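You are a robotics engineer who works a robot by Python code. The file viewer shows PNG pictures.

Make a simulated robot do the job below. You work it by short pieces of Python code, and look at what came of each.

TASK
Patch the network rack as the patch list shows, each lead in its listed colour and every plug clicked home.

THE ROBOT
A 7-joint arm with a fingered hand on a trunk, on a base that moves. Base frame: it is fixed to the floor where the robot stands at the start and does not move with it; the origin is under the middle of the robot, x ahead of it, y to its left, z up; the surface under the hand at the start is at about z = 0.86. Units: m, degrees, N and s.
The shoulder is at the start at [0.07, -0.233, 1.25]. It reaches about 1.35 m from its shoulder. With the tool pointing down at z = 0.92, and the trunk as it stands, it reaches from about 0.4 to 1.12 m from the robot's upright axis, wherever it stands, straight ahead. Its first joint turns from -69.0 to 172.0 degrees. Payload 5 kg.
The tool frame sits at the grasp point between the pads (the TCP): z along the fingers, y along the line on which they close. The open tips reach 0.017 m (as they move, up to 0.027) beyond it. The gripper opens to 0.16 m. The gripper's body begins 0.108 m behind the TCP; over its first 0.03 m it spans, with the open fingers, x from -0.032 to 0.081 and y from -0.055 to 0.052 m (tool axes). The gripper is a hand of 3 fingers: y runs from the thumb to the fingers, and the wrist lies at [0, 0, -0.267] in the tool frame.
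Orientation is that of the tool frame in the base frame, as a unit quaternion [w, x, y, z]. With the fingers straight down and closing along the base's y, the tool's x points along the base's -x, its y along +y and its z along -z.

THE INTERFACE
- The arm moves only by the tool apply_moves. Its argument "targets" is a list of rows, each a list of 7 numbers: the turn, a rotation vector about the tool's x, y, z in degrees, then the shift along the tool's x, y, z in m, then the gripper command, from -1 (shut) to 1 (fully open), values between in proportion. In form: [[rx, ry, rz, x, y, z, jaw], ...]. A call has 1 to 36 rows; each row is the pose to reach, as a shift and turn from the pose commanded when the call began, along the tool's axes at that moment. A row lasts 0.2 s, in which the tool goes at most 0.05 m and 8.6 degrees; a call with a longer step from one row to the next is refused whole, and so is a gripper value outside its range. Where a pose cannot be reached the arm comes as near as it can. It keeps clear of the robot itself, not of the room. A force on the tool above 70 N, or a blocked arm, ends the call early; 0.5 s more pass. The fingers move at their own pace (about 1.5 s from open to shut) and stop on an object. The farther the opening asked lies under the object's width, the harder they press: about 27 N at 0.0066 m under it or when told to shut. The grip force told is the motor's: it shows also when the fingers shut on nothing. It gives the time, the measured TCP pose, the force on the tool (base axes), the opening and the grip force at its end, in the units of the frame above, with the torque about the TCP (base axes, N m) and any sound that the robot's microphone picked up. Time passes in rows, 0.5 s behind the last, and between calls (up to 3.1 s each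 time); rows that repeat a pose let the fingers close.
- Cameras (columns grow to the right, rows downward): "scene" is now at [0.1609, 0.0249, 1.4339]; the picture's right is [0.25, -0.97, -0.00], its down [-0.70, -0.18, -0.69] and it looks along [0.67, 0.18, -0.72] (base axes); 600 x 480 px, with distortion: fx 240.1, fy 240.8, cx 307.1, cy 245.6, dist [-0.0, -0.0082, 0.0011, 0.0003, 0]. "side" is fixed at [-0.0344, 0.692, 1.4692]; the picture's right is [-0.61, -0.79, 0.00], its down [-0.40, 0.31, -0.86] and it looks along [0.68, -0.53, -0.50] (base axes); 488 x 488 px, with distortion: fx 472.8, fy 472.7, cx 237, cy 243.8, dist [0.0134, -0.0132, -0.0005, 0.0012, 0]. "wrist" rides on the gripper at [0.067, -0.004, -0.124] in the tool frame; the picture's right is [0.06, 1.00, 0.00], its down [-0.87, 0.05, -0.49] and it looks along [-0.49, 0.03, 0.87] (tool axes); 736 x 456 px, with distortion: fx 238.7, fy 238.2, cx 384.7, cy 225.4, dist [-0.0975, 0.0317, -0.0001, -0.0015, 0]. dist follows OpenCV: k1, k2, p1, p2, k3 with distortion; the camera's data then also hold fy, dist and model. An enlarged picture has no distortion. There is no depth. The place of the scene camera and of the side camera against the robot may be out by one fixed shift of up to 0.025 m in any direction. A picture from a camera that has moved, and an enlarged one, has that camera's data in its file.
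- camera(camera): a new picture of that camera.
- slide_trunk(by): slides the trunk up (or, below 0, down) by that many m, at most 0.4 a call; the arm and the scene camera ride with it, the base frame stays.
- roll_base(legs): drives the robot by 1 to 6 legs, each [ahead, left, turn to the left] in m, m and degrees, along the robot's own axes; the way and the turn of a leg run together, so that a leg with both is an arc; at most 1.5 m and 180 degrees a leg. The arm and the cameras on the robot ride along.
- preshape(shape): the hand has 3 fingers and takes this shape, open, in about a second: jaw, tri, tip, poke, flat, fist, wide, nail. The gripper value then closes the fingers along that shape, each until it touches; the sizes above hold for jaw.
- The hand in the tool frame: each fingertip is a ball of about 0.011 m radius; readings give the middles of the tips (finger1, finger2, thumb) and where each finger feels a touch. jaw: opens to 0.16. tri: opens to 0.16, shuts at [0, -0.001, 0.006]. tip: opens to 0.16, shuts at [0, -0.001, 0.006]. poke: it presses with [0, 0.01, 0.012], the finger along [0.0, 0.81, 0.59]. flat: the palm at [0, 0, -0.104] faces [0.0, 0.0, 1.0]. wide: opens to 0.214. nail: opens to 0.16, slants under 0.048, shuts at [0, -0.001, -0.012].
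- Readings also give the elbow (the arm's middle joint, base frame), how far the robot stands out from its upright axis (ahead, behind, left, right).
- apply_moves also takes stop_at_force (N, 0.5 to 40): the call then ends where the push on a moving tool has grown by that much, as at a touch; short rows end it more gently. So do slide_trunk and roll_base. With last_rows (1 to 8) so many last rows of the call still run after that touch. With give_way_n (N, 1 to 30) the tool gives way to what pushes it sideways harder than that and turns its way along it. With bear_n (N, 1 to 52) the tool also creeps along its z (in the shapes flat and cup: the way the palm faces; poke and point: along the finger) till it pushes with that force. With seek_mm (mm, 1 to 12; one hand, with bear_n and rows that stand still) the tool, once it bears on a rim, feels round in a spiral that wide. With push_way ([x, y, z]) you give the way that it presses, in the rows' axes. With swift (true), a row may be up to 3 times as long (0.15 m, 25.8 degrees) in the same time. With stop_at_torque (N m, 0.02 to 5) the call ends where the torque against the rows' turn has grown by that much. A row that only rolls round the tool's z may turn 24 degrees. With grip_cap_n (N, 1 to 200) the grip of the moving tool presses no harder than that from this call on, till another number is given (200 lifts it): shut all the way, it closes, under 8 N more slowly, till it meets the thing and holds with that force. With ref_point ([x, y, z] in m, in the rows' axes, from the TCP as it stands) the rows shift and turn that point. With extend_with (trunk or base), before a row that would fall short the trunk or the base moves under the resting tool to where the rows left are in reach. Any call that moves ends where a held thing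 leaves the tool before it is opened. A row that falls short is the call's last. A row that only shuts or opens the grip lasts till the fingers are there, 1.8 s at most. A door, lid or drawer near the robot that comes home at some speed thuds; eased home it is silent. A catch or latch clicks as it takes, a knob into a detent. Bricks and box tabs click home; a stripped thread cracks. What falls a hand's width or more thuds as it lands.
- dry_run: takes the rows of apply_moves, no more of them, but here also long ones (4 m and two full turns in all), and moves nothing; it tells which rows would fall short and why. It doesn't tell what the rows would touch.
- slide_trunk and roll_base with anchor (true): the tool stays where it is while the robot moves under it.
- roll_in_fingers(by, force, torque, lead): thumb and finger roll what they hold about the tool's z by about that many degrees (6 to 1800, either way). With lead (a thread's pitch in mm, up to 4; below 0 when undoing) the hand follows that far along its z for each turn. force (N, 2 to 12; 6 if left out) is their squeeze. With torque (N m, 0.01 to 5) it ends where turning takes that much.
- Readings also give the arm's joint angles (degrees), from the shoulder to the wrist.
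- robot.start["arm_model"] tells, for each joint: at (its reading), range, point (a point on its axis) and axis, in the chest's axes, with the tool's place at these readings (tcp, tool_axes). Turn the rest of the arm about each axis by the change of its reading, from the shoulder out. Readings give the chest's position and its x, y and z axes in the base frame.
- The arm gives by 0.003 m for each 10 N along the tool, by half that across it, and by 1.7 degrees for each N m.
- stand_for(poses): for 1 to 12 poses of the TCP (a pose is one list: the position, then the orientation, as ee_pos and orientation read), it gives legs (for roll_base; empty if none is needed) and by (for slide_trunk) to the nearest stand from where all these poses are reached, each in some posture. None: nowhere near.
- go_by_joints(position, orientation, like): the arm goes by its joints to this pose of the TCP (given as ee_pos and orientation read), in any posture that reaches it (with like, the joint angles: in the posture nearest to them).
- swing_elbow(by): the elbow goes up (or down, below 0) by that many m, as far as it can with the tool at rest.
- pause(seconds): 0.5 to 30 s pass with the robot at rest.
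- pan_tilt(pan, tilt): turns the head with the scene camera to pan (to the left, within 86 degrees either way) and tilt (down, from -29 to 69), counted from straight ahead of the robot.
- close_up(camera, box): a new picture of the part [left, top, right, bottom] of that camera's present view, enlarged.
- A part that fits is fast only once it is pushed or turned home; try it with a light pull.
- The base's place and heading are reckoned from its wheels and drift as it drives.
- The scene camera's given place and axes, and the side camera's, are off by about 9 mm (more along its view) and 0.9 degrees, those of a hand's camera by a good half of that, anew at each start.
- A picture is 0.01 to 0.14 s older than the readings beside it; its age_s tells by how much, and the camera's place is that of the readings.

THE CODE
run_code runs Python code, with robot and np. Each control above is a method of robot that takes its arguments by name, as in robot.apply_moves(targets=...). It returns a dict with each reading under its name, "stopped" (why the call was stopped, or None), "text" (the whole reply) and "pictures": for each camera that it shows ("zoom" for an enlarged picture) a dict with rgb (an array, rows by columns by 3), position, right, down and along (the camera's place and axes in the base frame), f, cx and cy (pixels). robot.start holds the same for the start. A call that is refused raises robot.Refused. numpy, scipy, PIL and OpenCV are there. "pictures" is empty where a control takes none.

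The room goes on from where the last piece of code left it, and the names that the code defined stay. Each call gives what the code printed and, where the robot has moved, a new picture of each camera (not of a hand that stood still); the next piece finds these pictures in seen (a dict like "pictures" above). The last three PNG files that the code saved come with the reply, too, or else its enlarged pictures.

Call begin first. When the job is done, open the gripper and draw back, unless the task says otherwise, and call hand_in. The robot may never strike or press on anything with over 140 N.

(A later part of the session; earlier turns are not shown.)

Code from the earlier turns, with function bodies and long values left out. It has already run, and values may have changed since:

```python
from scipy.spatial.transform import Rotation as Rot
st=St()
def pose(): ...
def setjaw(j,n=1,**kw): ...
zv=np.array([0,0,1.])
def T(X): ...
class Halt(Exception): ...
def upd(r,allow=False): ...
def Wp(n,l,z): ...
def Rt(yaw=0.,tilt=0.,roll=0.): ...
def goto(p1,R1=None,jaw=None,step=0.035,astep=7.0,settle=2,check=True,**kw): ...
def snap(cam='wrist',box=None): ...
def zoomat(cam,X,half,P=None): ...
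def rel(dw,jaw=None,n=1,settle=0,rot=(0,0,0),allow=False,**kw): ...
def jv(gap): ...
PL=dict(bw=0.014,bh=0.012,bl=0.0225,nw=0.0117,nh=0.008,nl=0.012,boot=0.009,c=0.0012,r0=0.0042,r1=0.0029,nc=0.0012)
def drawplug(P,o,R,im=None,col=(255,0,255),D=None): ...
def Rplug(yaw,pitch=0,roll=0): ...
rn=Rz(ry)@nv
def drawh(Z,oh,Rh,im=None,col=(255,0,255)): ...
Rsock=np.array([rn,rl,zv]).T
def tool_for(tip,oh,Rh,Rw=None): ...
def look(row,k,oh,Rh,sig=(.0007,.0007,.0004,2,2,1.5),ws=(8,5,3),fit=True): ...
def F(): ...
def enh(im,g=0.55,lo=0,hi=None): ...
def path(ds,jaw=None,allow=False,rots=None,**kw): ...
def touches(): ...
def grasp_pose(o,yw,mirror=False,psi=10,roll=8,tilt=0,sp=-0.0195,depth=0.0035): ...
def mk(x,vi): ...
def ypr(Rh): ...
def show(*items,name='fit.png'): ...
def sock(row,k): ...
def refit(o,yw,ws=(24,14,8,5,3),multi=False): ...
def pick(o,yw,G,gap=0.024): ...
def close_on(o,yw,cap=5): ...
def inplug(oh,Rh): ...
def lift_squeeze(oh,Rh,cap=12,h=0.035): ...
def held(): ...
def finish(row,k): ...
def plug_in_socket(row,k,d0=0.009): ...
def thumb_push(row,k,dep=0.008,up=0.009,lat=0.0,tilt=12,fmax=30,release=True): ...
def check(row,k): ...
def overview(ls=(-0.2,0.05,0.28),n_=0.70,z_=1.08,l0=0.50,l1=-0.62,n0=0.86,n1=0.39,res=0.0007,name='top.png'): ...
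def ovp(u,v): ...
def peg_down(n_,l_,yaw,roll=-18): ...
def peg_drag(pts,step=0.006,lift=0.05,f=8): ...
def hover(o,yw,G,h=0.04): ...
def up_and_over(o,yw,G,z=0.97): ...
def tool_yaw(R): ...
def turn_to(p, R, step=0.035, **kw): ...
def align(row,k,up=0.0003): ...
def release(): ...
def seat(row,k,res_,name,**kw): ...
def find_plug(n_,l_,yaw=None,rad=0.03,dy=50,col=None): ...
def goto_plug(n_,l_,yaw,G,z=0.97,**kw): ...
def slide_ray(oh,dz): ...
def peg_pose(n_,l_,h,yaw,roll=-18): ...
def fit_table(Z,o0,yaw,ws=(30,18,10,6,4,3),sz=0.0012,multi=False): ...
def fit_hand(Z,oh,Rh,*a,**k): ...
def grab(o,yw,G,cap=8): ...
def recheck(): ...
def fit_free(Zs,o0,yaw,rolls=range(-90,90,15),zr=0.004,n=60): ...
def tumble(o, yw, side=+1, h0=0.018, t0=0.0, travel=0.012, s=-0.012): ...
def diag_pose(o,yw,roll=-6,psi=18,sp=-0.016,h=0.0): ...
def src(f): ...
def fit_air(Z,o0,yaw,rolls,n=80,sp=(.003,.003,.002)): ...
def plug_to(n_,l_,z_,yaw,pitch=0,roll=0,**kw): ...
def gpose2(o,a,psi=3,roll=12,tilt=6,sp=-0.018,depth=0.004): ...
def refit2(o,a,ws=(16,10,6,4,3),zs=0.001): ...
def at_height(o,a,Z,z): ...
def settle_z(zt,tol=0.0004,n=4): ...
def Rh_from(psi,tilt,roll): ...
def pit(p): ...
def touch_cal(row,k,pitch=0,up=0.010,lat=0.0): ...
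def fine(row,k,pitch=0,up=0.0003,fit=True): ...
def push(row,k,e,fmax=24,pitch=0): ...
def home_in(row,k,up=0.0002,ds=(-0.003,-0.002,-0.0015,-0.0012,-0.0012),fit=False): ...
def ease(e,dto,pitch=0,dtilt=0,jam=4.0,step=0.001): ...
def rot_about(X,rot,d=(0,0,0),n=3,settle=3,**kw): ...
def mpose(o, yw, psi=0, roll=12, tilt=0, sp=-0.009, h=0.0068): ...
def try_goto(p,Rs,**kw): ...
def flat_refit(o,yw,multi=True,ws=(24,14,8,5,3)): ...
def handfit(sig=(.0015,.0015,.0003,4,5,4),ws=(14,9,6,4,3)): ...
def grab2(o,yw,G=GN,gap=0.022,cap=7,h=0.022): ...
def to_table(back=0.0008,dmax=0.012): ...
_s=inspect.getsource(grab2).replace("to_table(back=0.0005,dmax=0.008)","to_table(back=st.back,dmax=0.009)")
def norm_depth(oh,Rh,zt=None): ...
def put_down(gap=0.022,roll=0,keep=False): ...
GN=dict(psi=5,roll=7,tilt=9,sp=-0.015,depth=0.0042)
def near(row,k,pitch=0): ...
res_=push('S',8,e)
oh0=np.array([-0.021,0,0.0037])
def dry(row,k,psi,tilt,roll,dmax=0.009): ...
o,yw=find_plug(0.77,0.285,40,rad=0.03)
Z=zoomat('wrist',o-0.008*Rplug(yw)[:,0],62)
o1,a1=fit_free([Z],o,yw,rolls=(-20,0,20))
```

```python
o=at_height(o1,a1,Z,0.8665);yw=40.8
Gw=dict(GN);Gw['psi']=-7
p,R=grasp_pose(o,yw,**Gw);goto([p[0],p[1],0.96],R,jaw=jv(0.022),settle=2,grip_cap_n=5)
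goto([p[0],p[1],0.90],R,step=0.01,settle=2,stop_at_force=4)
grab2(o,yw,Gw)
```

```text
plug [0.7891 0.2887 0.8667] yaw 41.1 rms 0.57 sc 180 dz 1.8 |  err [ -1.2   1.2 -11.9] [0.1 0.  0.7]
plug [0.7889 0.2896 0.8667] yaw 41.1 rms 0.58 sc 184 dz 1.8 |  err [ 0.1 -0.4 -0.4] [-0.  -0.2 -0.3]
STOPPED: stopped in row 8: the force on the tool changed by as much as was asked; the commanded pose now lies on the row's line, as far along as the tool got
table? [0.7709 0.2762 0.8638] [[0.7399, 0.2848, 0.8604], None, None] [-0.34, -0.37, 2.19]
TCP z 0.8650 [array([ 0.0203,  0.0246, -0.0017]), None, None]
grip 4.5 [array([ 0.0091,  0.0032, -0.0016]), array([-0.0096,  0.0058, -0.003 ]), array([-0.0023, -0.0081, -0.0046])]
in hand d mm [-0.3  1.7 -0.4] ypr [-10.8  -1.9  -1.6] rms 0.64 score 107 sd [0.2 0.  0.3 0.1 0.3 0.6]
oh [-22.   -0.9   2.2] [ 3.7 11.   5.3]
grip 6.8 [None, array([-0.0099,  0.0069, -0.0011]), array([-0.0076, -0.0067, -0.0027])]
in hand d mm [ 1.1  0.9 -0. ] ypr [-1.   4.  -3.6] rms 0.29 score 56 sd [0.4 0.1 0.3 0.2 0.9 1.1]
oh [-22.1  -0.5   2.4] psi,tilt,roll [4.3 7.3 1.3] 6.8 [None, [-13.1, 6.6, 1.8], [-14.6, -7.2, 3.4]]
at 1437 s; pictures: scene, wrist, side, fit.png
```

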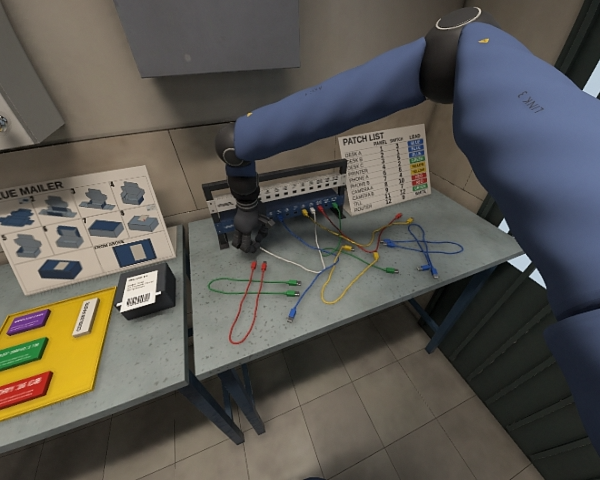

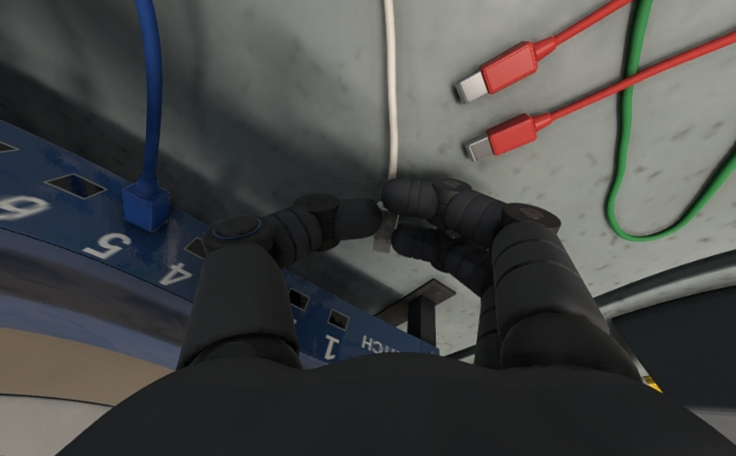

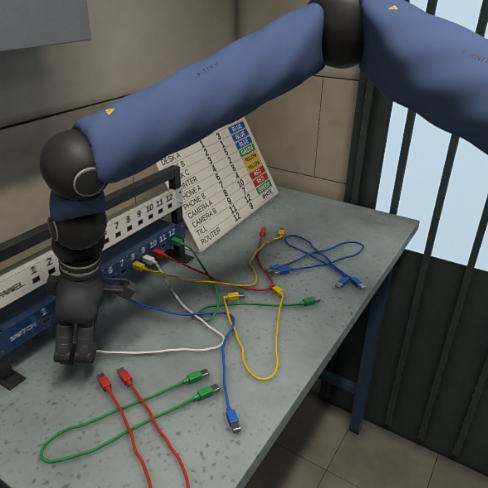

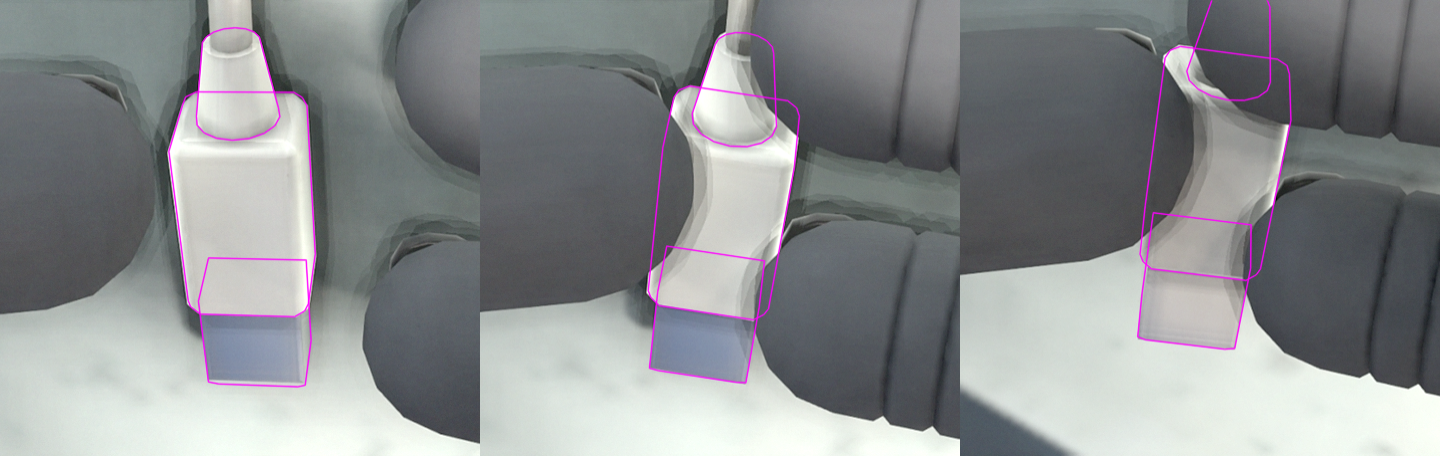

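```python
_s=_s.replace("    rel([0,0,h],n=6,settle=1);setjaw(-1,n=2,grip_cap_n=cap);","    setjaw(-1,n=2,grip_cap_n=cap);upd(robot.pause(seconds=1.0));print('grip',st.r['gripper_force'],touches());rel([0,0,h],n=8,settle=1);");exec(_s)
plug_to(0.783,0.272,0.882,28,0,0,step=0.008,settle=1)
o,yw=put_down()
GN=dict(psi=4,roll=6,tilt=10.5,sp=-0.015,depth=0.0042);st.back=0.0005
grab2(o,yw,GN,cap=8)
```

```text
STOPPED: stopped in row 8: the force on the tool changed by as much as was asked; the commanded pose now lies on the row's line, as far along as the tool got
down [0.7825 0.2738 0.8677]
plug [0.7825 0.2749 0.8668] yaw 31.5 rms 0.59 sc 171 dz 2.0 |  err [  0.4  -2.3 -10.3] [-0.2 -0.1  3.9]
plug [0.7837 0.2734 0.867 ] yaw 31.3 rms 0.63 sc 184 dz 2.6 |  err [ 0.3  0.8 -0.8] [-0.1  0.1 -0. ]
STOPPED: stopped in row 9: the force on the tool changed by as much as was asked; the commanded pose now lies on the row's line, as far along as the tool got
table? [0.7651 0.2617 0.864 ] [[0.7345, 0.2696, 0.8594], None, None] [0.76, -0.88, 2.87]
TCP z 0.8645 [array([ 0.0224,  0.022 , -0.0019]), None, None]
grip 5.5 [array([ 0.0103,  0.0009, -0.0035]), array([-0.0133,  0.0049, -0.0053]), array([ 0.0006, -0.0093, -0.0079])]
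in hand d mm [ 0.1 -1.1 -0.3] ypr [ 4.4 -1.7  1.5] rms 0.50 score 101 sd [0.2 0.  0.3 0.1 0.3 0.6]
oh [-21.7  -0.2   2. ] [ 0.  12.5  7.7]
grip 7.7 [array([ 0.0104,  0.0014, -0.0031]), array([-0.0153,  0.0054, -0.0049]), array([ 0.0009, -0.0085, -0.0081])]
grip 7.9 [array([ 0.0103,  0.0017, -0.0029]), array([-0.0143,  0.0059, -0.0025]), array([ 0.    , -0.0076, -0.0074])]
in hand d mm [ 0.4  0.7 -0.3] ypr [ -2.6   0.4 -11.4] rms 0.81 score 68 sd [0.2 0.1 0.3 0.2 0.3 0.9]
oh [-22.6  -0.6   3.8] psi,tilt,roll [ 0.1 12.3 -4. ] 7.9 [[-33.6, 1.7, -0.4], [-9.6, 6.0, 4.8], [-24.3, -7.8, 5.6]]
at 1464 s; pictures: scene, wrist, side, fit.png
```

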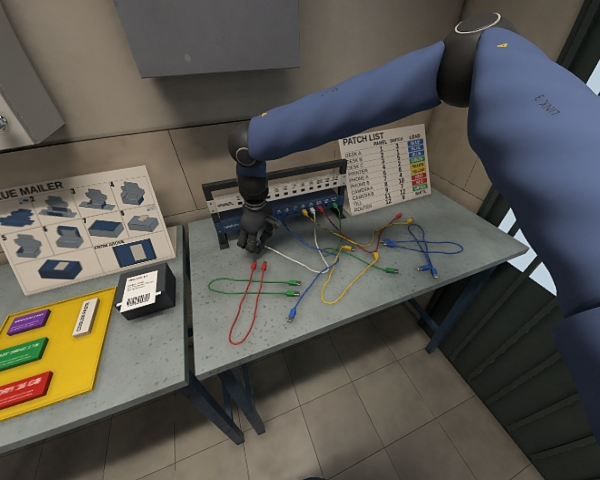

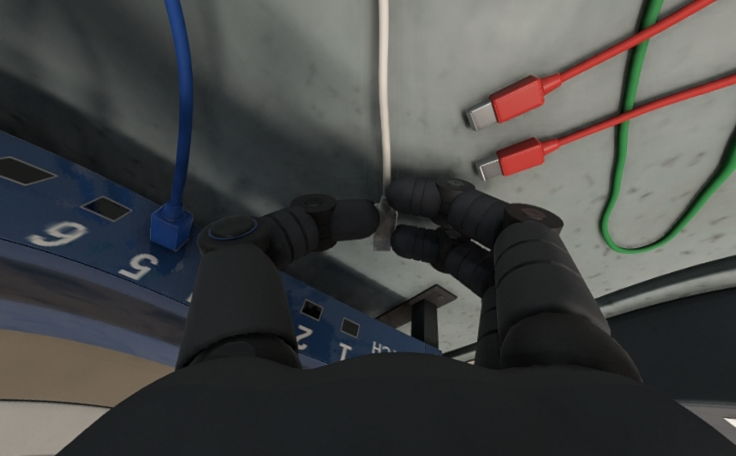

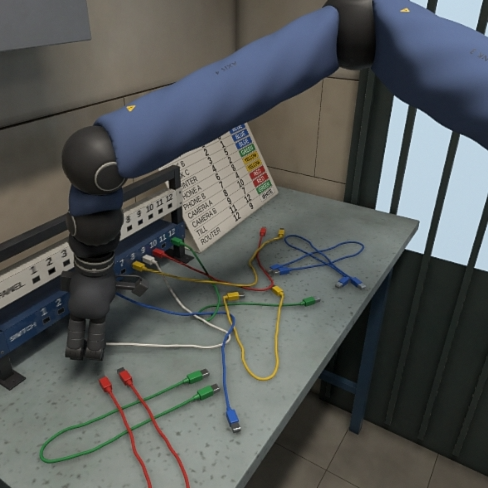

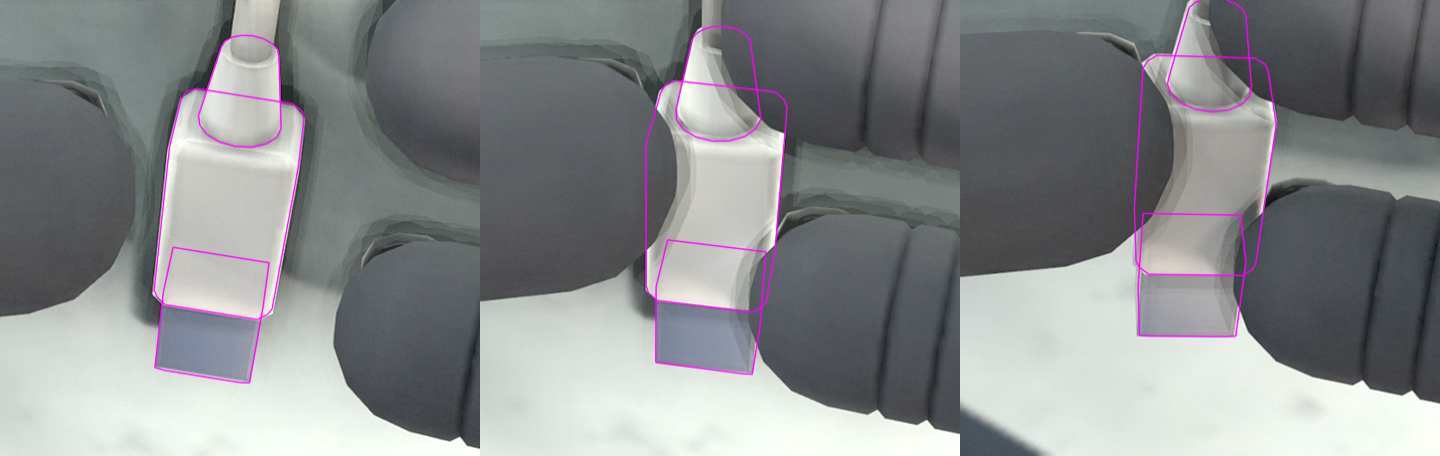

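```python
st.a0=-0.0002;st.oh=norm_depth(st.oh,st.Rh)
c=T(sock('P',12));print(c)
plug_to(0.755,0.25,0.96,30,10,0,step=0.012,astep=4,settle=0);held()
plug_to(0.745,0.12,1.02,10,10,0,step=0.014,astep=4,settle=1);held();print(touches())
plug_to(0.755,-0.02,1.03,-10,8,0,step=0.012,astep=4,settle=0);held()
plug_to(0.775,c[1],1.026,0,0,0,step=0.01,astep=4,settle=2);upd(robot.pause(seconds=1));print(touches(),st.r['joint angles'])
show(handfit())
```

```text
[ 0.836  -0.0468  1.0141]
[array([ 0.0094,  0.0008, -0.0024]), array([-0.0141,  0.0056, -0.0032]), array([-0.0004, -0.0078, -0.0058])]
[array([ 0.0093,  0.0007, -0.0015]), array([-0.0139,  0.0061, -0.003 ]), array([-0.0011, -0.0071, -0.0049])] [115.3, 40.5, -113.2, 95.8, -69.8, 13.2, 41.6]
in hand d mm [ 0.1 -0.2 -0.2] ypr [-0.4 -0.3 -2.1] rms 0.57 score 91 sd [0.1 0.  0.3 0.1 0.3 0.8]
oh [-22.1  -1.    2.9] psi,tilt,roll [ 0.  12.6 -6.2] 8.3 [[-31.6, 1.2, -2.4], [-9.4, 6.4, 4.7], [-22.0, -6.9, 2.4]]
at 1475 s; pictures: scene, wrist, side, fit.png
```

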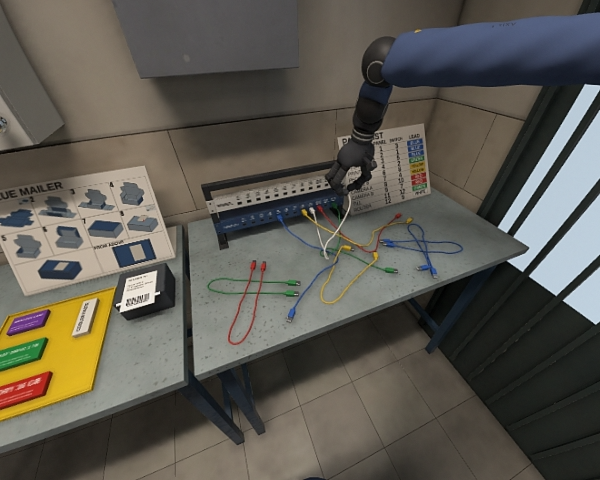

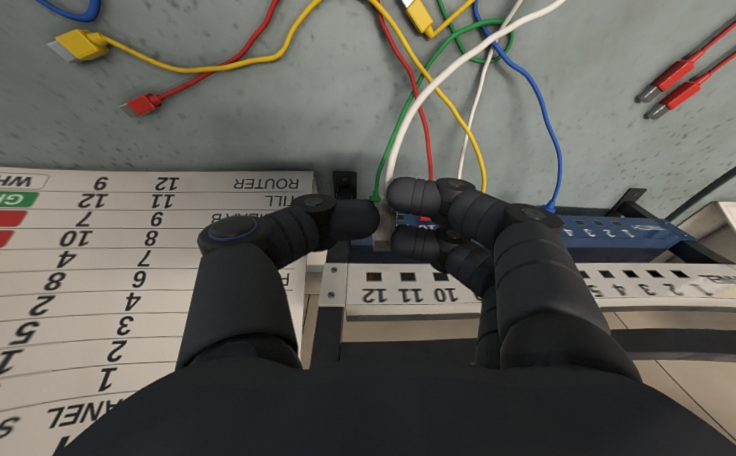

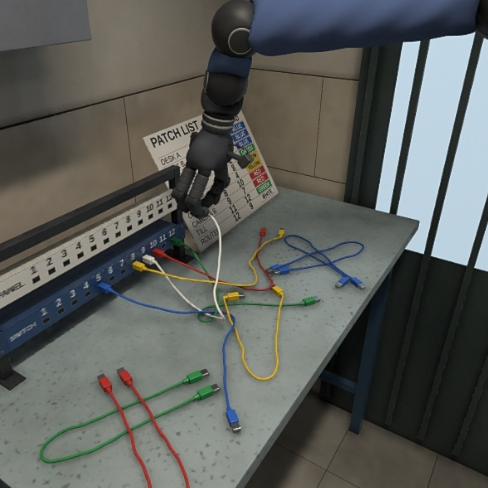

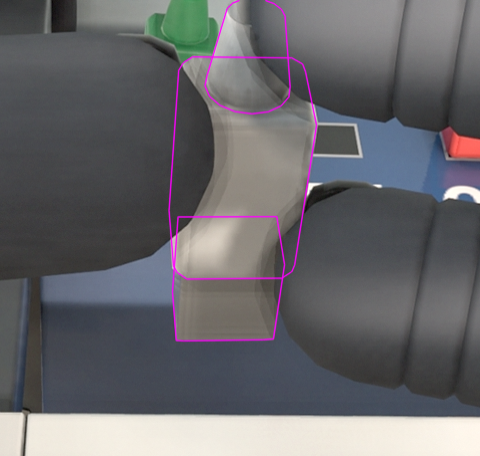

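```python
dd=touch_cal('P',12,0,up=0.0,lat=0.0154);imc=st.im1;print(touches())
def apply_cal(dd):
    if np.linalg.norm(dd)>0.003: raise Halt('large correction')
    st.oh=st.oh+dd*0.8;st.a0=(st.oh+(-0.008-st.oh[0])/st.Rh[0,0]*st.Rh[:,0])[2];print('a0 %.1f'%(st.a0*1000))
show(imc);apply_cal(dd)
def near(row,k,pitch=0,fit=True):
    p1,R1=tool_for(sock(row,k)-rn*0.006,st.oh,st.Rh,pit(pitch));goto(p1,R1,step=0.006,settle=3,stop_at_force=3);upd(robot.pause(seconds=0.6))
    return home_in(row,k,ds=(-0.003,-0.002,-0.0015,-0.0015),fit=fit)
e=near('P',12);show(imc,st.im2);print(touches(),F())
```

```text
-3.5:-0.1 -3.5:-0.0 -3.1:-0.0 -3.1:-0.0 -3.1:-0.2 -1.5:-0.2 -0.9:-0.2 -1.0:-0.1 2.8:0.2 0.3:-0.4 0.6:-0.0 2.5:-0.7 2.5:-1.0 2.7:-4.0 [-4.   0.3  0.3]
rack n=5 dt [-0.5  1.8 -0.3] rms 0.03 | tip-socket (in,left,up) mm [ 1.31 17.33 -0.19] ypr [-0.1 -0.1  0.3]
tip correction (n,l,z) mm [-0.91 -0.14  0.82]
[array([ 0.01  ,  0.0003, -0.0029]), array([-0.0145,  0.0062, -0.0022]), array([-0.0014, -0.0081, -0.006 ])]
a0 -0.9
rack n=4 dt [-0.8  1.6 -0.8] rms 0.08 | in hand d mm [0.2 0.1 0. ] ypr [-0.1 -0.3  0.2] rms 0.43 score 79 sd [0.1 0.  0.1 0.2 0.3 0.6]
tip-socket (in,left,up) mm [-5.12  2.29 -2.26] ypr [ 0.3 -0.6  0.1]
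rack n=3 dt [-0.3  2.  -0.5] rms 0.05 | in hand d mm [-0.  0. -0.] ypr [-0.1 -0.1  0.1] rms 0.42 score 83 sd [0.1 0.  0.1 0.1 0.2 0.6]
tip-socket (in,left,up) mm [-3.09  0.86 -0.93] ypr [ 0.3 -0.7  0.3]
rack n=4 dt [-1.1  1.  -1.5] rms 0.07 | in hand d mm [ 0.  0. -0.] ypr [-0.   0.   0.1] rms 0.40 score 83 sd [0.1 0.  0.1 0.1 0.2 0.6]
tip-socket (in,left,up) mm [-2.25  0.33 -0.33] ypr [ 0.2 -0.7  0.3]
[array([ 0.0097,  0.0006, -0.0027]), array([-0.015 ,  0.0059, -0.0018]), array([-0.0008, -0.008 , -0.0061])] [-0.3  0.4 -0. ]
at 1503 s; pictures: scene, wrist, side, fit.png
```

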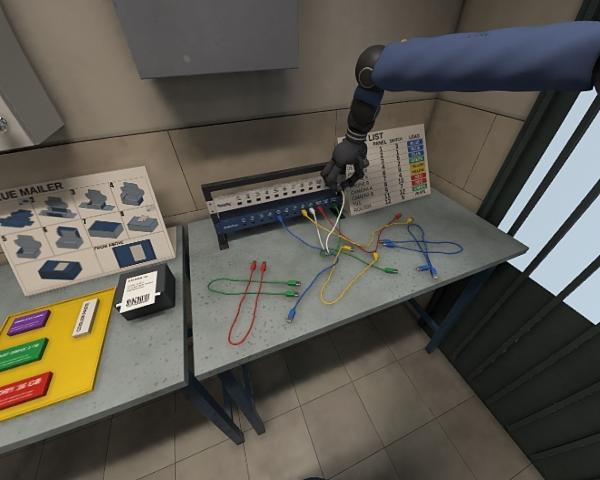

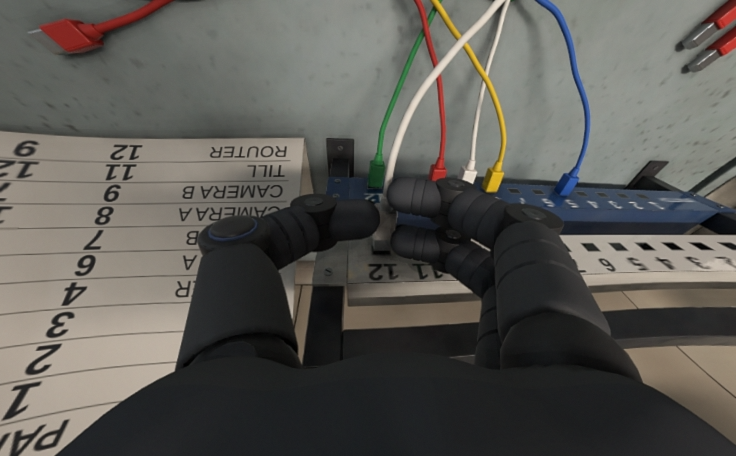

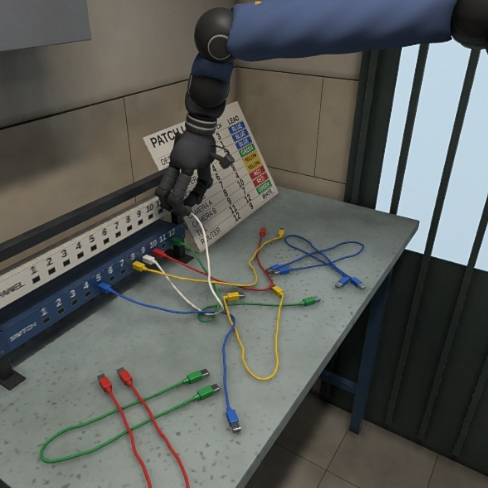

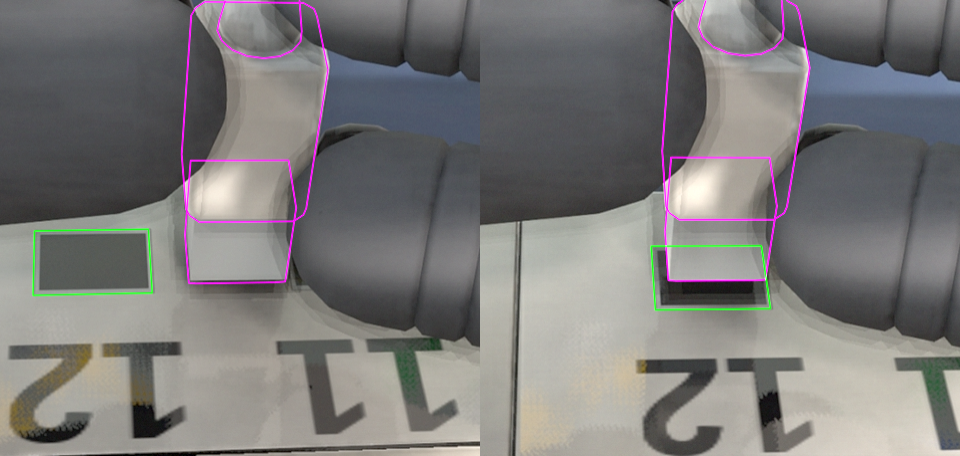

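```python
res_=push('P',12,e);print(res_,touches(),F())
W=snap();Z=zoomat('wrist',sock('P',12)-rn*0.015,62,W);show(enh(Z['rgb'],0.7))
if res_=='snap': seat('P',12,res_,'white')
```

```text
>> heard: snap
-1.8:[0.0, 0.3, -0.2] -1.4:[0.2, 0.4, 0.2] -0.1:[-0.3, -0.1, 0.1] 1.9:[-0.5, 0.2, -0.4] 2.0:[-2.3, -0.8, 0.2] 3.6:[-3.2, -0.3, 0.2] 5.9:[-2.8, -0.6, -0.7] 5.8:[-3.6, -1.2, 0.0] 7.4:[-5.9, -0.5, 0.5] 7.9:[-8.5, 0.2, -0.5] 9.1:[-11.4, 0.7, 1.5] 11.9:[-9.1, -0.1, -0.4]
snapped True dmax 12.6 [[-32.4, 2.6, -3.0], [-7.3, 6.1, 3.4], [-20.2, -8.1, -0.2]] 25.7
snap [array([ 0.011 ,  0.0022, -0.0019]), array([-0.015 ,  0.0056, -0.0021]), array([-0.0015, -0.0085, -0.0029])] [-9.1 -0.1 -0.4]
force [-0.  -0.9 -0.4]
rack n=4 dt [-1.5  1.6 -0.9] rms 0.14 | depth 12.7 [0.1614 0.1459] [-0.8 -1.   0. ] rms 0.65
OK {'S12': 'green G2', 'S10': 'red R2', 'S5': 'blue B1', 'S9': 'white', 'S8': 'yellow Y2', 'P12': 'white'}
at 1524 s; pictures: scene, wrist, side, fit.png
```

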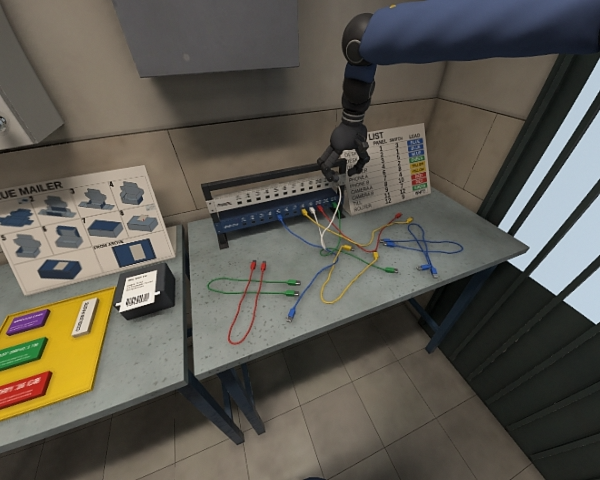

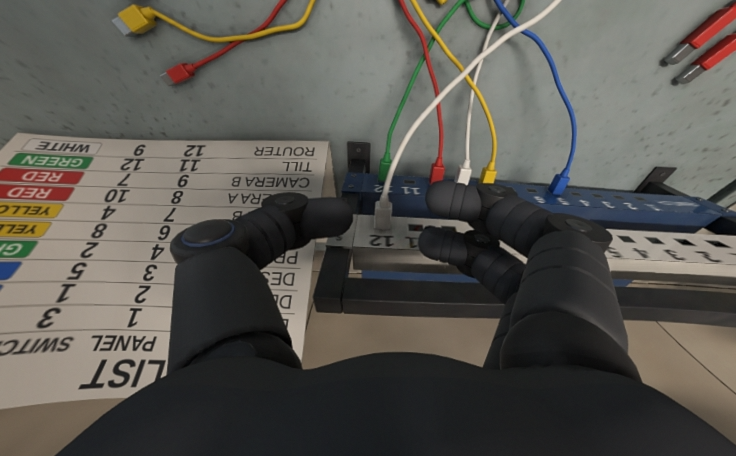

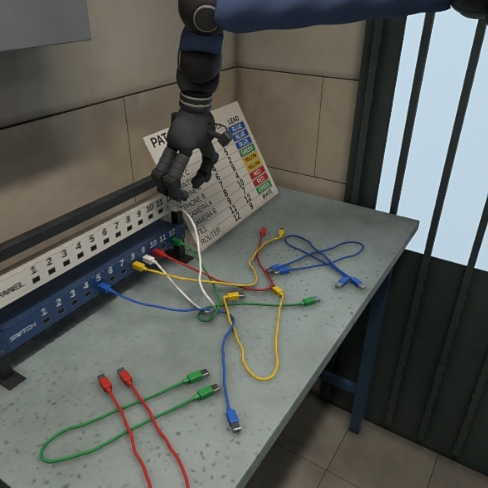

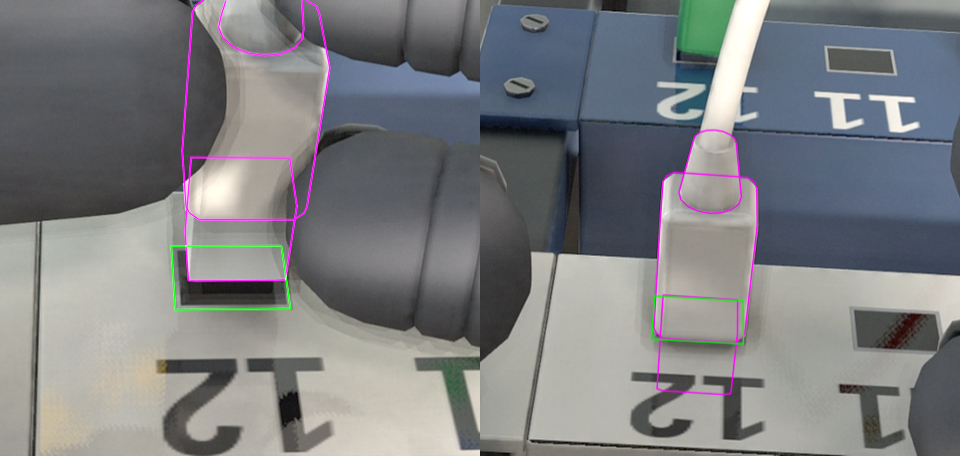

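```python
def tavg(n=3):
    ts=[]
    for i in range(n): upd(robot.pause(seconds=0.5));ts.append(touches())
    return [None if any(t[k] is None for t in ts) else np.mean([t[k] for t in ts],0) for k in range(3)]
def fmt(t): return [None if x is None else (x*1000).round(1).tolist() for x in t]
def ease_off(ft=1.0):
    # rise till finger 1 only just bears on the table
    for i in range(8):
        upd(robot.pause(seconds=0.8));f=st.r['mean force'][2]
        if f<ft: break
        rel([0,0,min(0.0008,(f-ft)*0.0003+0.0002)],n=1,settle=2)
    return f
def approach(o,yw,G,gap=0.022):
    p,R=grasp_pose(o,yw,**G);p0,_=pose()
    if p0[2]>p[2]+0.025: goto([p[0],p[1],max(p[2]+0.03,min(p0[2],p[2]+0.06))],R,jaw=jv(gap),settle=2,grip_cap_n=5)
    goto(p+[0,0,0.015],R,jaw=jv(gap),step=0.015,settle=3,stop_at_force=3,grip_cap_n=5);upd(robot.pause(seconds=0.8))
    o,yw,Z=flat_refit(o,yw)
    for i,hh in enumerate((0.004,0.003,0.003)):
        p,R=grasp_pose(o,yw,**G);d=p+[0,0,hh]-Z['tp'];rot=np.degrees(Rot.from_matrix(R@Z['tR'].T).as_rotvec())
        if np.linalg.norm(rot)>14 or np.linalg.norm(d[:2])>0.012: show(drawplug(Z,o,Rplug(yw),enh(Z['rgb'],0.7)));raise Halt('fit jumped')
        e=Rplug(yw).T@d*1000;print(' err',e.round(1))
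        if i and abs(e[0])<1.0 and abs(e[1])<1.5 and np.linalg.norm(rot)<2.5: break
        path([d*[.6,.6,.2],d*[1,1,.5],d*[1,1,.8],d,d,d],rots=[rot*.6]+[rot]*5,stop_at_force=3);upd(robot.pause(seconds=0.5))
        o,yw,Z=flat_refit(o,yw,ws=(16,10,6,4,3))
    st.ima=drawplug(Z,o,Rplug(yw),enh(Z['rgb'],0.7));show(st.ima);return o,yw
def pinch(o,yw,dz=0.0,cap=7.5,h=0.02):
    rel([0,0,-0.010],n=12,stop_at_force=3.0);f=ease_off();t=touches();print('table f %.1f z %.4f'%(f,pose()[0][2]),[x is not None for x in t])
    if dz: rel([0,0,dz],n=1,settle=3)
    for j in range(3):
        setjaw(-1,n=1,grip_cap_n=5);upd(robot.pause(seconds=1.2));t=tavg();print(' closed',fmt(t))
        if t[1] is None or t[2] is None: break
        if t[1][2]<-0.0048 and t[2][2]<-0.0069: adj_=0.0008
        elif t[2][2]>-0.005: adj_=-0.0009
        else: break
        if j<2: setjaw(jv(0.017),n=2);rel([0,0,adj_],n=1,settle=3)
    Z=zoomat('wrist',o-0.008*Rplug(yw)[:,0],62);oh,Rh=Z['tR'].T@(o-Z['tp']),Z['tR'].T@Rplug(yw)
    st.oh,st.Rh=fit_hand(Z,oh,Rh,(.002,.002,.0003,7,2,3),multi=True);print('oh',(st.oh*1000).round(1),ypr(st.Rh));im1=drawh(Z,st.oh,st.Rh,enh(Z['rgb'],0.7));show(st.ima,im1)
    rel([0,0,h],n=6,settle=1);setjaw(-1,n=2,grip_cap_n=cap);upd(robot.pause(seconds=1.0));t=tavg();print(' lifted',st.r['gripper_force'],fmt(t))
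    st.a0=0.0006 if (t[2] is None or t[2][2]>-0.0048) else -0.0005
    show(st.ima,im1,handfit());a=ypr(st.Rh)
    return t,a
def grab3(o,yw,G=None,minroll=2.5,maxroll=16,tries=3):
    G=dict(G or GN)
    for i in range(tries):
        o,yw=approach(o,yw,G);t,a=pinch(o,yw)
        ok=all(x is not None for x in t) and minroll<=a[2]<=maxroll and 6<a[1]<18 and st.r['gripper_force']>6
        print('== try',i,'OK' if ok else 'bad',a)
        if ok or i==tries-1: return ok
        if t[0] is None and a[1]>16: G['sp']+=0.0015
        elif t[0] is None: G['tilt']=min(G['tilt']+1,12.5)
        elif a[2]<minroll: G['roll']=min(G['roll']+2,11)
        o,yw=put_down(keep=a[1]>16)
GN=dict(psi=4,roll=7,tilt=10.5,sp=-0.015,depth=0.0042)
st.col='red'
goto(Wp(0.72,-0.04,1.10),settle=0);goto(Wp(0.70,0.28,1.06),Rt(-15,9,5),settle=0)
o,yw=goto_plug(0.70,0.303,-22,GN,rad=0.012,dy=20)
ok=grab3(o,yw,minroll=3.5,maxroll=10)
```

```text
found [0.7064 0.3006 0.866 ] -22 0.57
plug [0.7064 0.3007 0.8659] yaw -22.7 rms 0.83 sc 164 dz -0.3 | plug [0.7067 0.2995 0.8657] yaw -22.8 rms 0.84 sc 184 dz -0.8 |  err [ -1.4  -1.5 -11.8]
plug [0.704 0.3   0.866] yaw -23.2 rms 0.74 sc 160 dz 0.0 |  err [-1.6 -1.2 -0.9]
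plug [0.7042 0.3004 0.8662] yaw -23.2 rms 0.72 sc 158 dz 0.4 |  err [-0.1  0.5  0.3]
STOPPED: stopped in row 4: the force on the tool changed by as much as was asked; the commanded pose now lies on the row's line, as far along as the tool got
table f -0.1 z 0.8657 [False, False, False]
 closed [[8.8, 2.0, -2.8], [-8.9, 6.2, -1.0], [-5.0, -8.0, -3.5]]
 closed [[9.2, 3.8, -2.0], [-9.9, 6.0, -2.0], [-3.0, -8.1, -3.9]]
 closed [[9.1, 0.6, -2.1], [-17.0, 7.1, -4.1], [0.0, -9.3, -7.0]]
in hand d mm [-1.9 -0.6 -0.3] ypr [ 7.6 -1.6  3.9] rms 0.79 score 96 sd [0.2 0.  0.3 0.1 0.4 0.8]
oh [-22.8   1.9   2.2] [-2.6 12.3 10.8]
 lifted 5.0 [[9.1, 1.1, -1.0], [-18.9, 7.1, -1.8], [-0.3, -7.2, -6.7]]
in hand d mm [-0.1 -0.2 -0. ] ypr [-4.3 -4.3 -3.2] rms 0.80 score 65 sd [0.2 0.1 0.3 0.2 0.5 0.7]
oh [-22.6   0.5   3.9] psi,tilt,roll [ 0.8 16.7  7.6] 5.0 [[-31.4, 1.1, -4.6], [-5.3, 7.2, 3.7], [-24.2, -6.6, 4.3]]
== try 0 bad [ 0.8 16.7  7.6]
STOPPED: stopped in row 8: the force on the tool changed by as much as was asked; the commanded pose now lies on the row's line, as far along as the tool got
down [0.7057 0.2998 0.867 ]
plug [0.7063 0.2995 0.8654] yaw -21.6 rms 0.91 sc 177 dz -1.5 |  err [  0.3   1.1 -10.6]
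plug [0.7063 0.2998 0.8657] yaw -21.9 rms 0.73 sc 152 dz -0.7 |  err [-1.3 -1.6 -0.1]
plug [0.7073 0.299  0.8661] yaw -21.8 rms 0.75 sc 154 dz 0.1 |  err [ 1.5  1.1 -0.7]
plug [0.7053 0.2991 0.8663] yaw -21.8 rms 0.77 sc 160 dz 0.7 | STOPPED: stopped in row 6: the force on the tool changed by as much as was asked; the commanded pose now lies on the row's line, as far along as the tool got
table f 0.4 z 0.8645 [False, False, False]
 closed [[8.8, 2.7, -1.9], [-10.8, 6.5, -3.3], [0.9, -8.2, -7.1]]
in hand d mm [-2.3  2.1 -0.2] ypr [-1.  -0.9 -1.3] rms 0.65 score 101 sd [0.2 0.  0.3 0.1 0.3 0.7]
oh [-22.5  -0.9   3.9] [ 4.3 11.4  5.5]
 lifted 7.9 [[8.9, 3.8, -2.3], [-9.8, 5.8, -1.9], [-3.2, -6.9, -5.0]]
in hand d mm [0.1 0.3 0.3] ypr [-1.3 -2.  -5.6] rms 0.55 score 97 sd [0.1 0.  0.3 0.1 0.3 0.6]
oh [-20.8  -1.2   2.7] psi,tilt,roll [ 4.4 13.9  0. ] 7.9 [[-30.4, 2.4, -2.5], [-12.0, 6.1, 1.8], [-18.6, -6.5, 3.2]]
== try 1 bad [ 4.4 13.9  0. ]
STOPPED: stopped in row 8: the force on the tool changed by as much as was asked; the commanded pose now lies on the row's line, as far along as the tool got
down [0.7045 0.3006 0.8691]
plug [0.7039 0.2996 0.8659] yaw -26.1 rms 0.87 sc 161 dz -0.3 |  err [-0.1  0.9 -9. ]
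plug [0.7056 0.3012 0.8664] yaw -25.0 rms 0.90 sc 171 dz 1.0 |  err [ 2.5 -0.8 -0.8]
plug [0.7069 0.2997 0.8662] yaw -26.3 rms 0.85 sc 174 dz 0.4 |  err [-1.4  0.8 -0.2]
plug [0.7058 0.301  0.8664] yaw -26.3 rms 0.96 sc 173 dz 0.9 | STOPPED: stopped in row 3: the force on the tool changed by as much as was asked; the commanded pose now lies on the row's line, as far along as the tool got
table f 0.7 z 0.8660 [True, False, False]
 closed [[9.1, 3.2, -1.8], [-9.0, 5.6, -1.1], [-1.9, -8.4, -4.6]]
 closed [[11.4, 2.7, -2.1], [-15.9, 6.1, -4.8], [1.2, -9.0, -6.8]]
in hand d mm [ 0.1  0.9 -0.3] ypr [ 5.1 -1.   1.8] rms 0.78 score 107 sd [0.2 0.1 0.3 0.2 0.4 0.8]
oh [-22.7   0.9   2.6] [-0.7 11.5 10.8]
 lifted 7.4 [[9.2, 1.7, -1.3], [-15.0, 6.1, -2.0], [-1.0, -6.9, -5.7]]
in hand d mm [0.2 0.3 0. ] ypr [ -3.8  -3.  -11.5] rms 0.74 score 79 sd [0.2 0.  0.3 0.1 0.4 0.9]
oh [-21.8  -0.2   3.2] psi,tilt,roll [ 0.1 14.9 -1. ] 7.4 [[-31.0, 1.8, -3.0], [-8.0, 6.5, 3.3], [-22.2, -6.1, 3.2]]
== try 2 bad [ 0.1 14.9 -1. ]
at 1630 s; pictures: scene, wrist, side, fit.png
```

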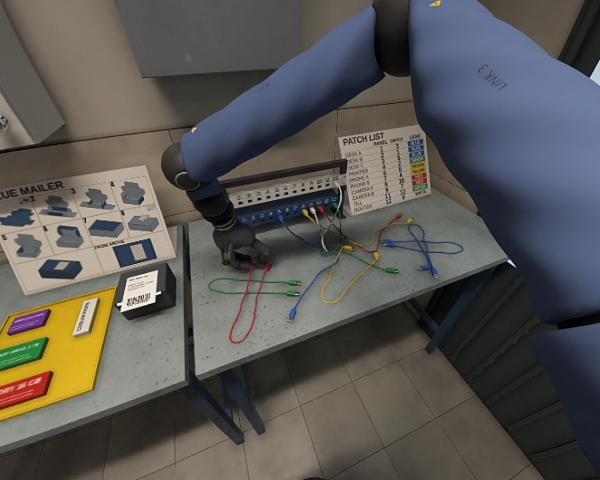

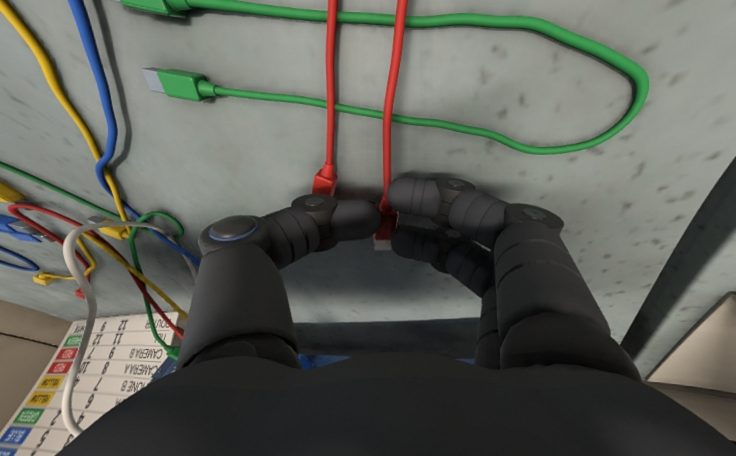

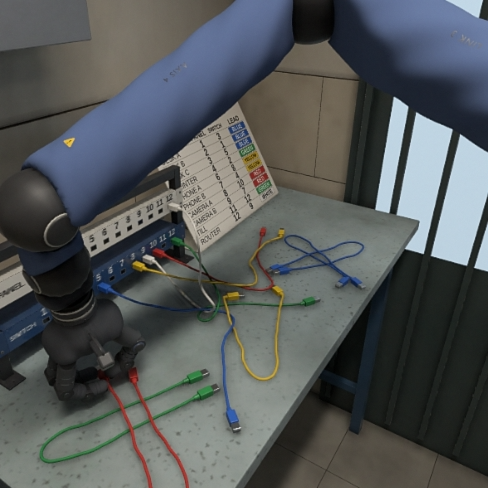

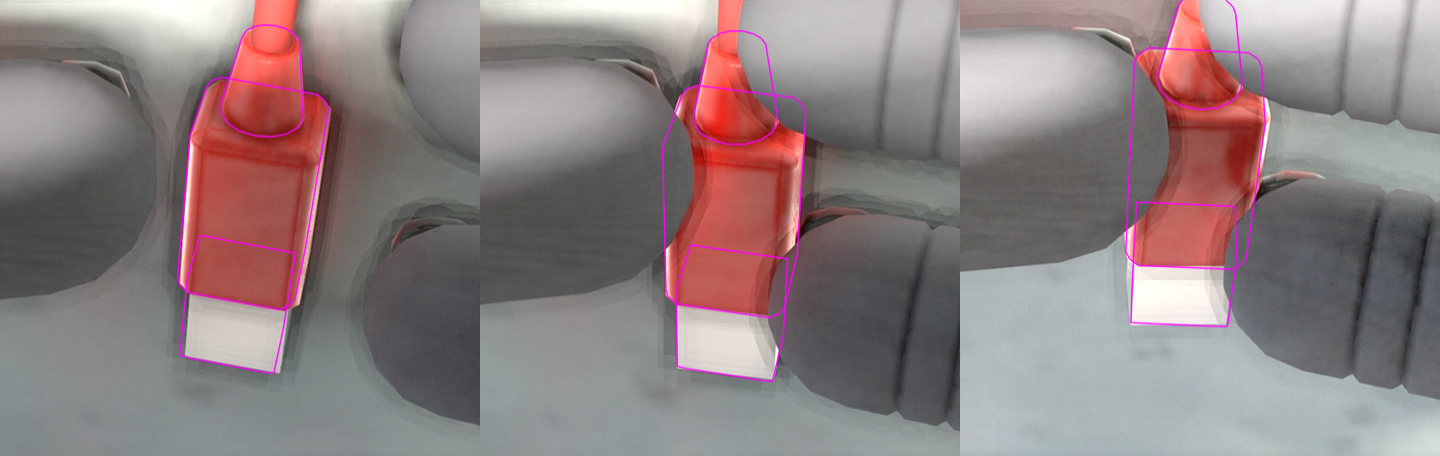

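```python
o,yw=put_down();oR=(o.copy(),yw)
goto(Wp(0.70,0.29,0.97),settle=0);setjaw(jv(0.0075),n=2,grip_cap_n=5)
goto(Wp(0.74,0.12,0.97),Rt(0,14,0),settle=0)
oh0=np.array([-0.0218,0,0.0031])
def dry(row,k,psi,tilt,roll,dmax=0.010):
    Rh=Rh_from(psi,tilt,roll);p1,R1=tool_for(sock(row,k)-rn*0.022+zv*0.004,oh0,Rh);goto(p1,R1,step=0.012,settle=1,stop_at_force=4)
    p1,R1=tool_for(sock(row,k)-rn*0.008,oh0,Rh);goto(p1,R1,step=0.005,settle=3,stop_at_force=3);upd(robot.pause(seconds=0.5));log=[]
    import io,contextlib
    for i in range(12):
        with contextlib.redirect_stdout(io.StringIO()): _,_,e,a,im=look(row,k,oh0,Rh,fit=False)
        f=F();t=touches();log.append('%.1f/%.1f:%s'%(e[0]*1000,e[2]*1000,f.tolist()))
        if np.linalg.norm(f)>1.8 or e[0]>dmax: break
        rel(Rsock@[0.0025,-e[1]*0.5,-e[2]*0.5],n=2,settle=3);upd(robot.pause(seconds=0.5))
    print(roll,' '.join(log),t);rel(-rn*0.02,n=4,settle=0)
dry('S',7,0,14.5,0);dry('S',7,0,14.5,-3)
```

```text
STOPPED: stopped in row 8: the force on the tool changed by as much as was asked; the commanded pose now lies on the row's line, as far along as the tool got
down [0.7075 0.2998 0.8689]
0 -11.1/0.6:[0.4, 0.2, -0.1] -8.0/0.5:[0.0, -0.2, -0.1] -5.8/-0.1:[-0.4, -0.3, 0.4] -1.5/-0.4:[-0.0, -0.3, 0.2] 0.6/0.4:[-0.0, 0.2, 0.2] 1.7/0.9:[0.4, 0.2, -0.2] 5.1/-0.5:[0.0, -0.5, 0.1] 7.5/0.7:[-0.6, 0.9, 0.5] 9.2/0.8:[-3.6, 1.0, 3.6] [None, None, array([-0.0012, -0.0267, -0.0049])]
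-3 -9.5/1.2:[-0.2, 0.0, -0.2] -7.3/0.3:[-0.0, 0.2, -0.1] -4.6/0.2:[0.2, -0.1, -0.1] -2.4/0.5:[-0.5, -0.3, -0.4] -0.5/-0.5:[-0.0, -0.2, 0.1] 3.1/-0.4:[-0.2, 0.4, 0.3] 5.6/0.7:[-2.1, 0.5, 1.1] [None, None, array([-0.0058, -0.027 , -0.0053])]
at 1676 s; pictures: scene, wrist, side, 2140_zoom.png, 2144_zoom.png, 2145_zoom.png
```

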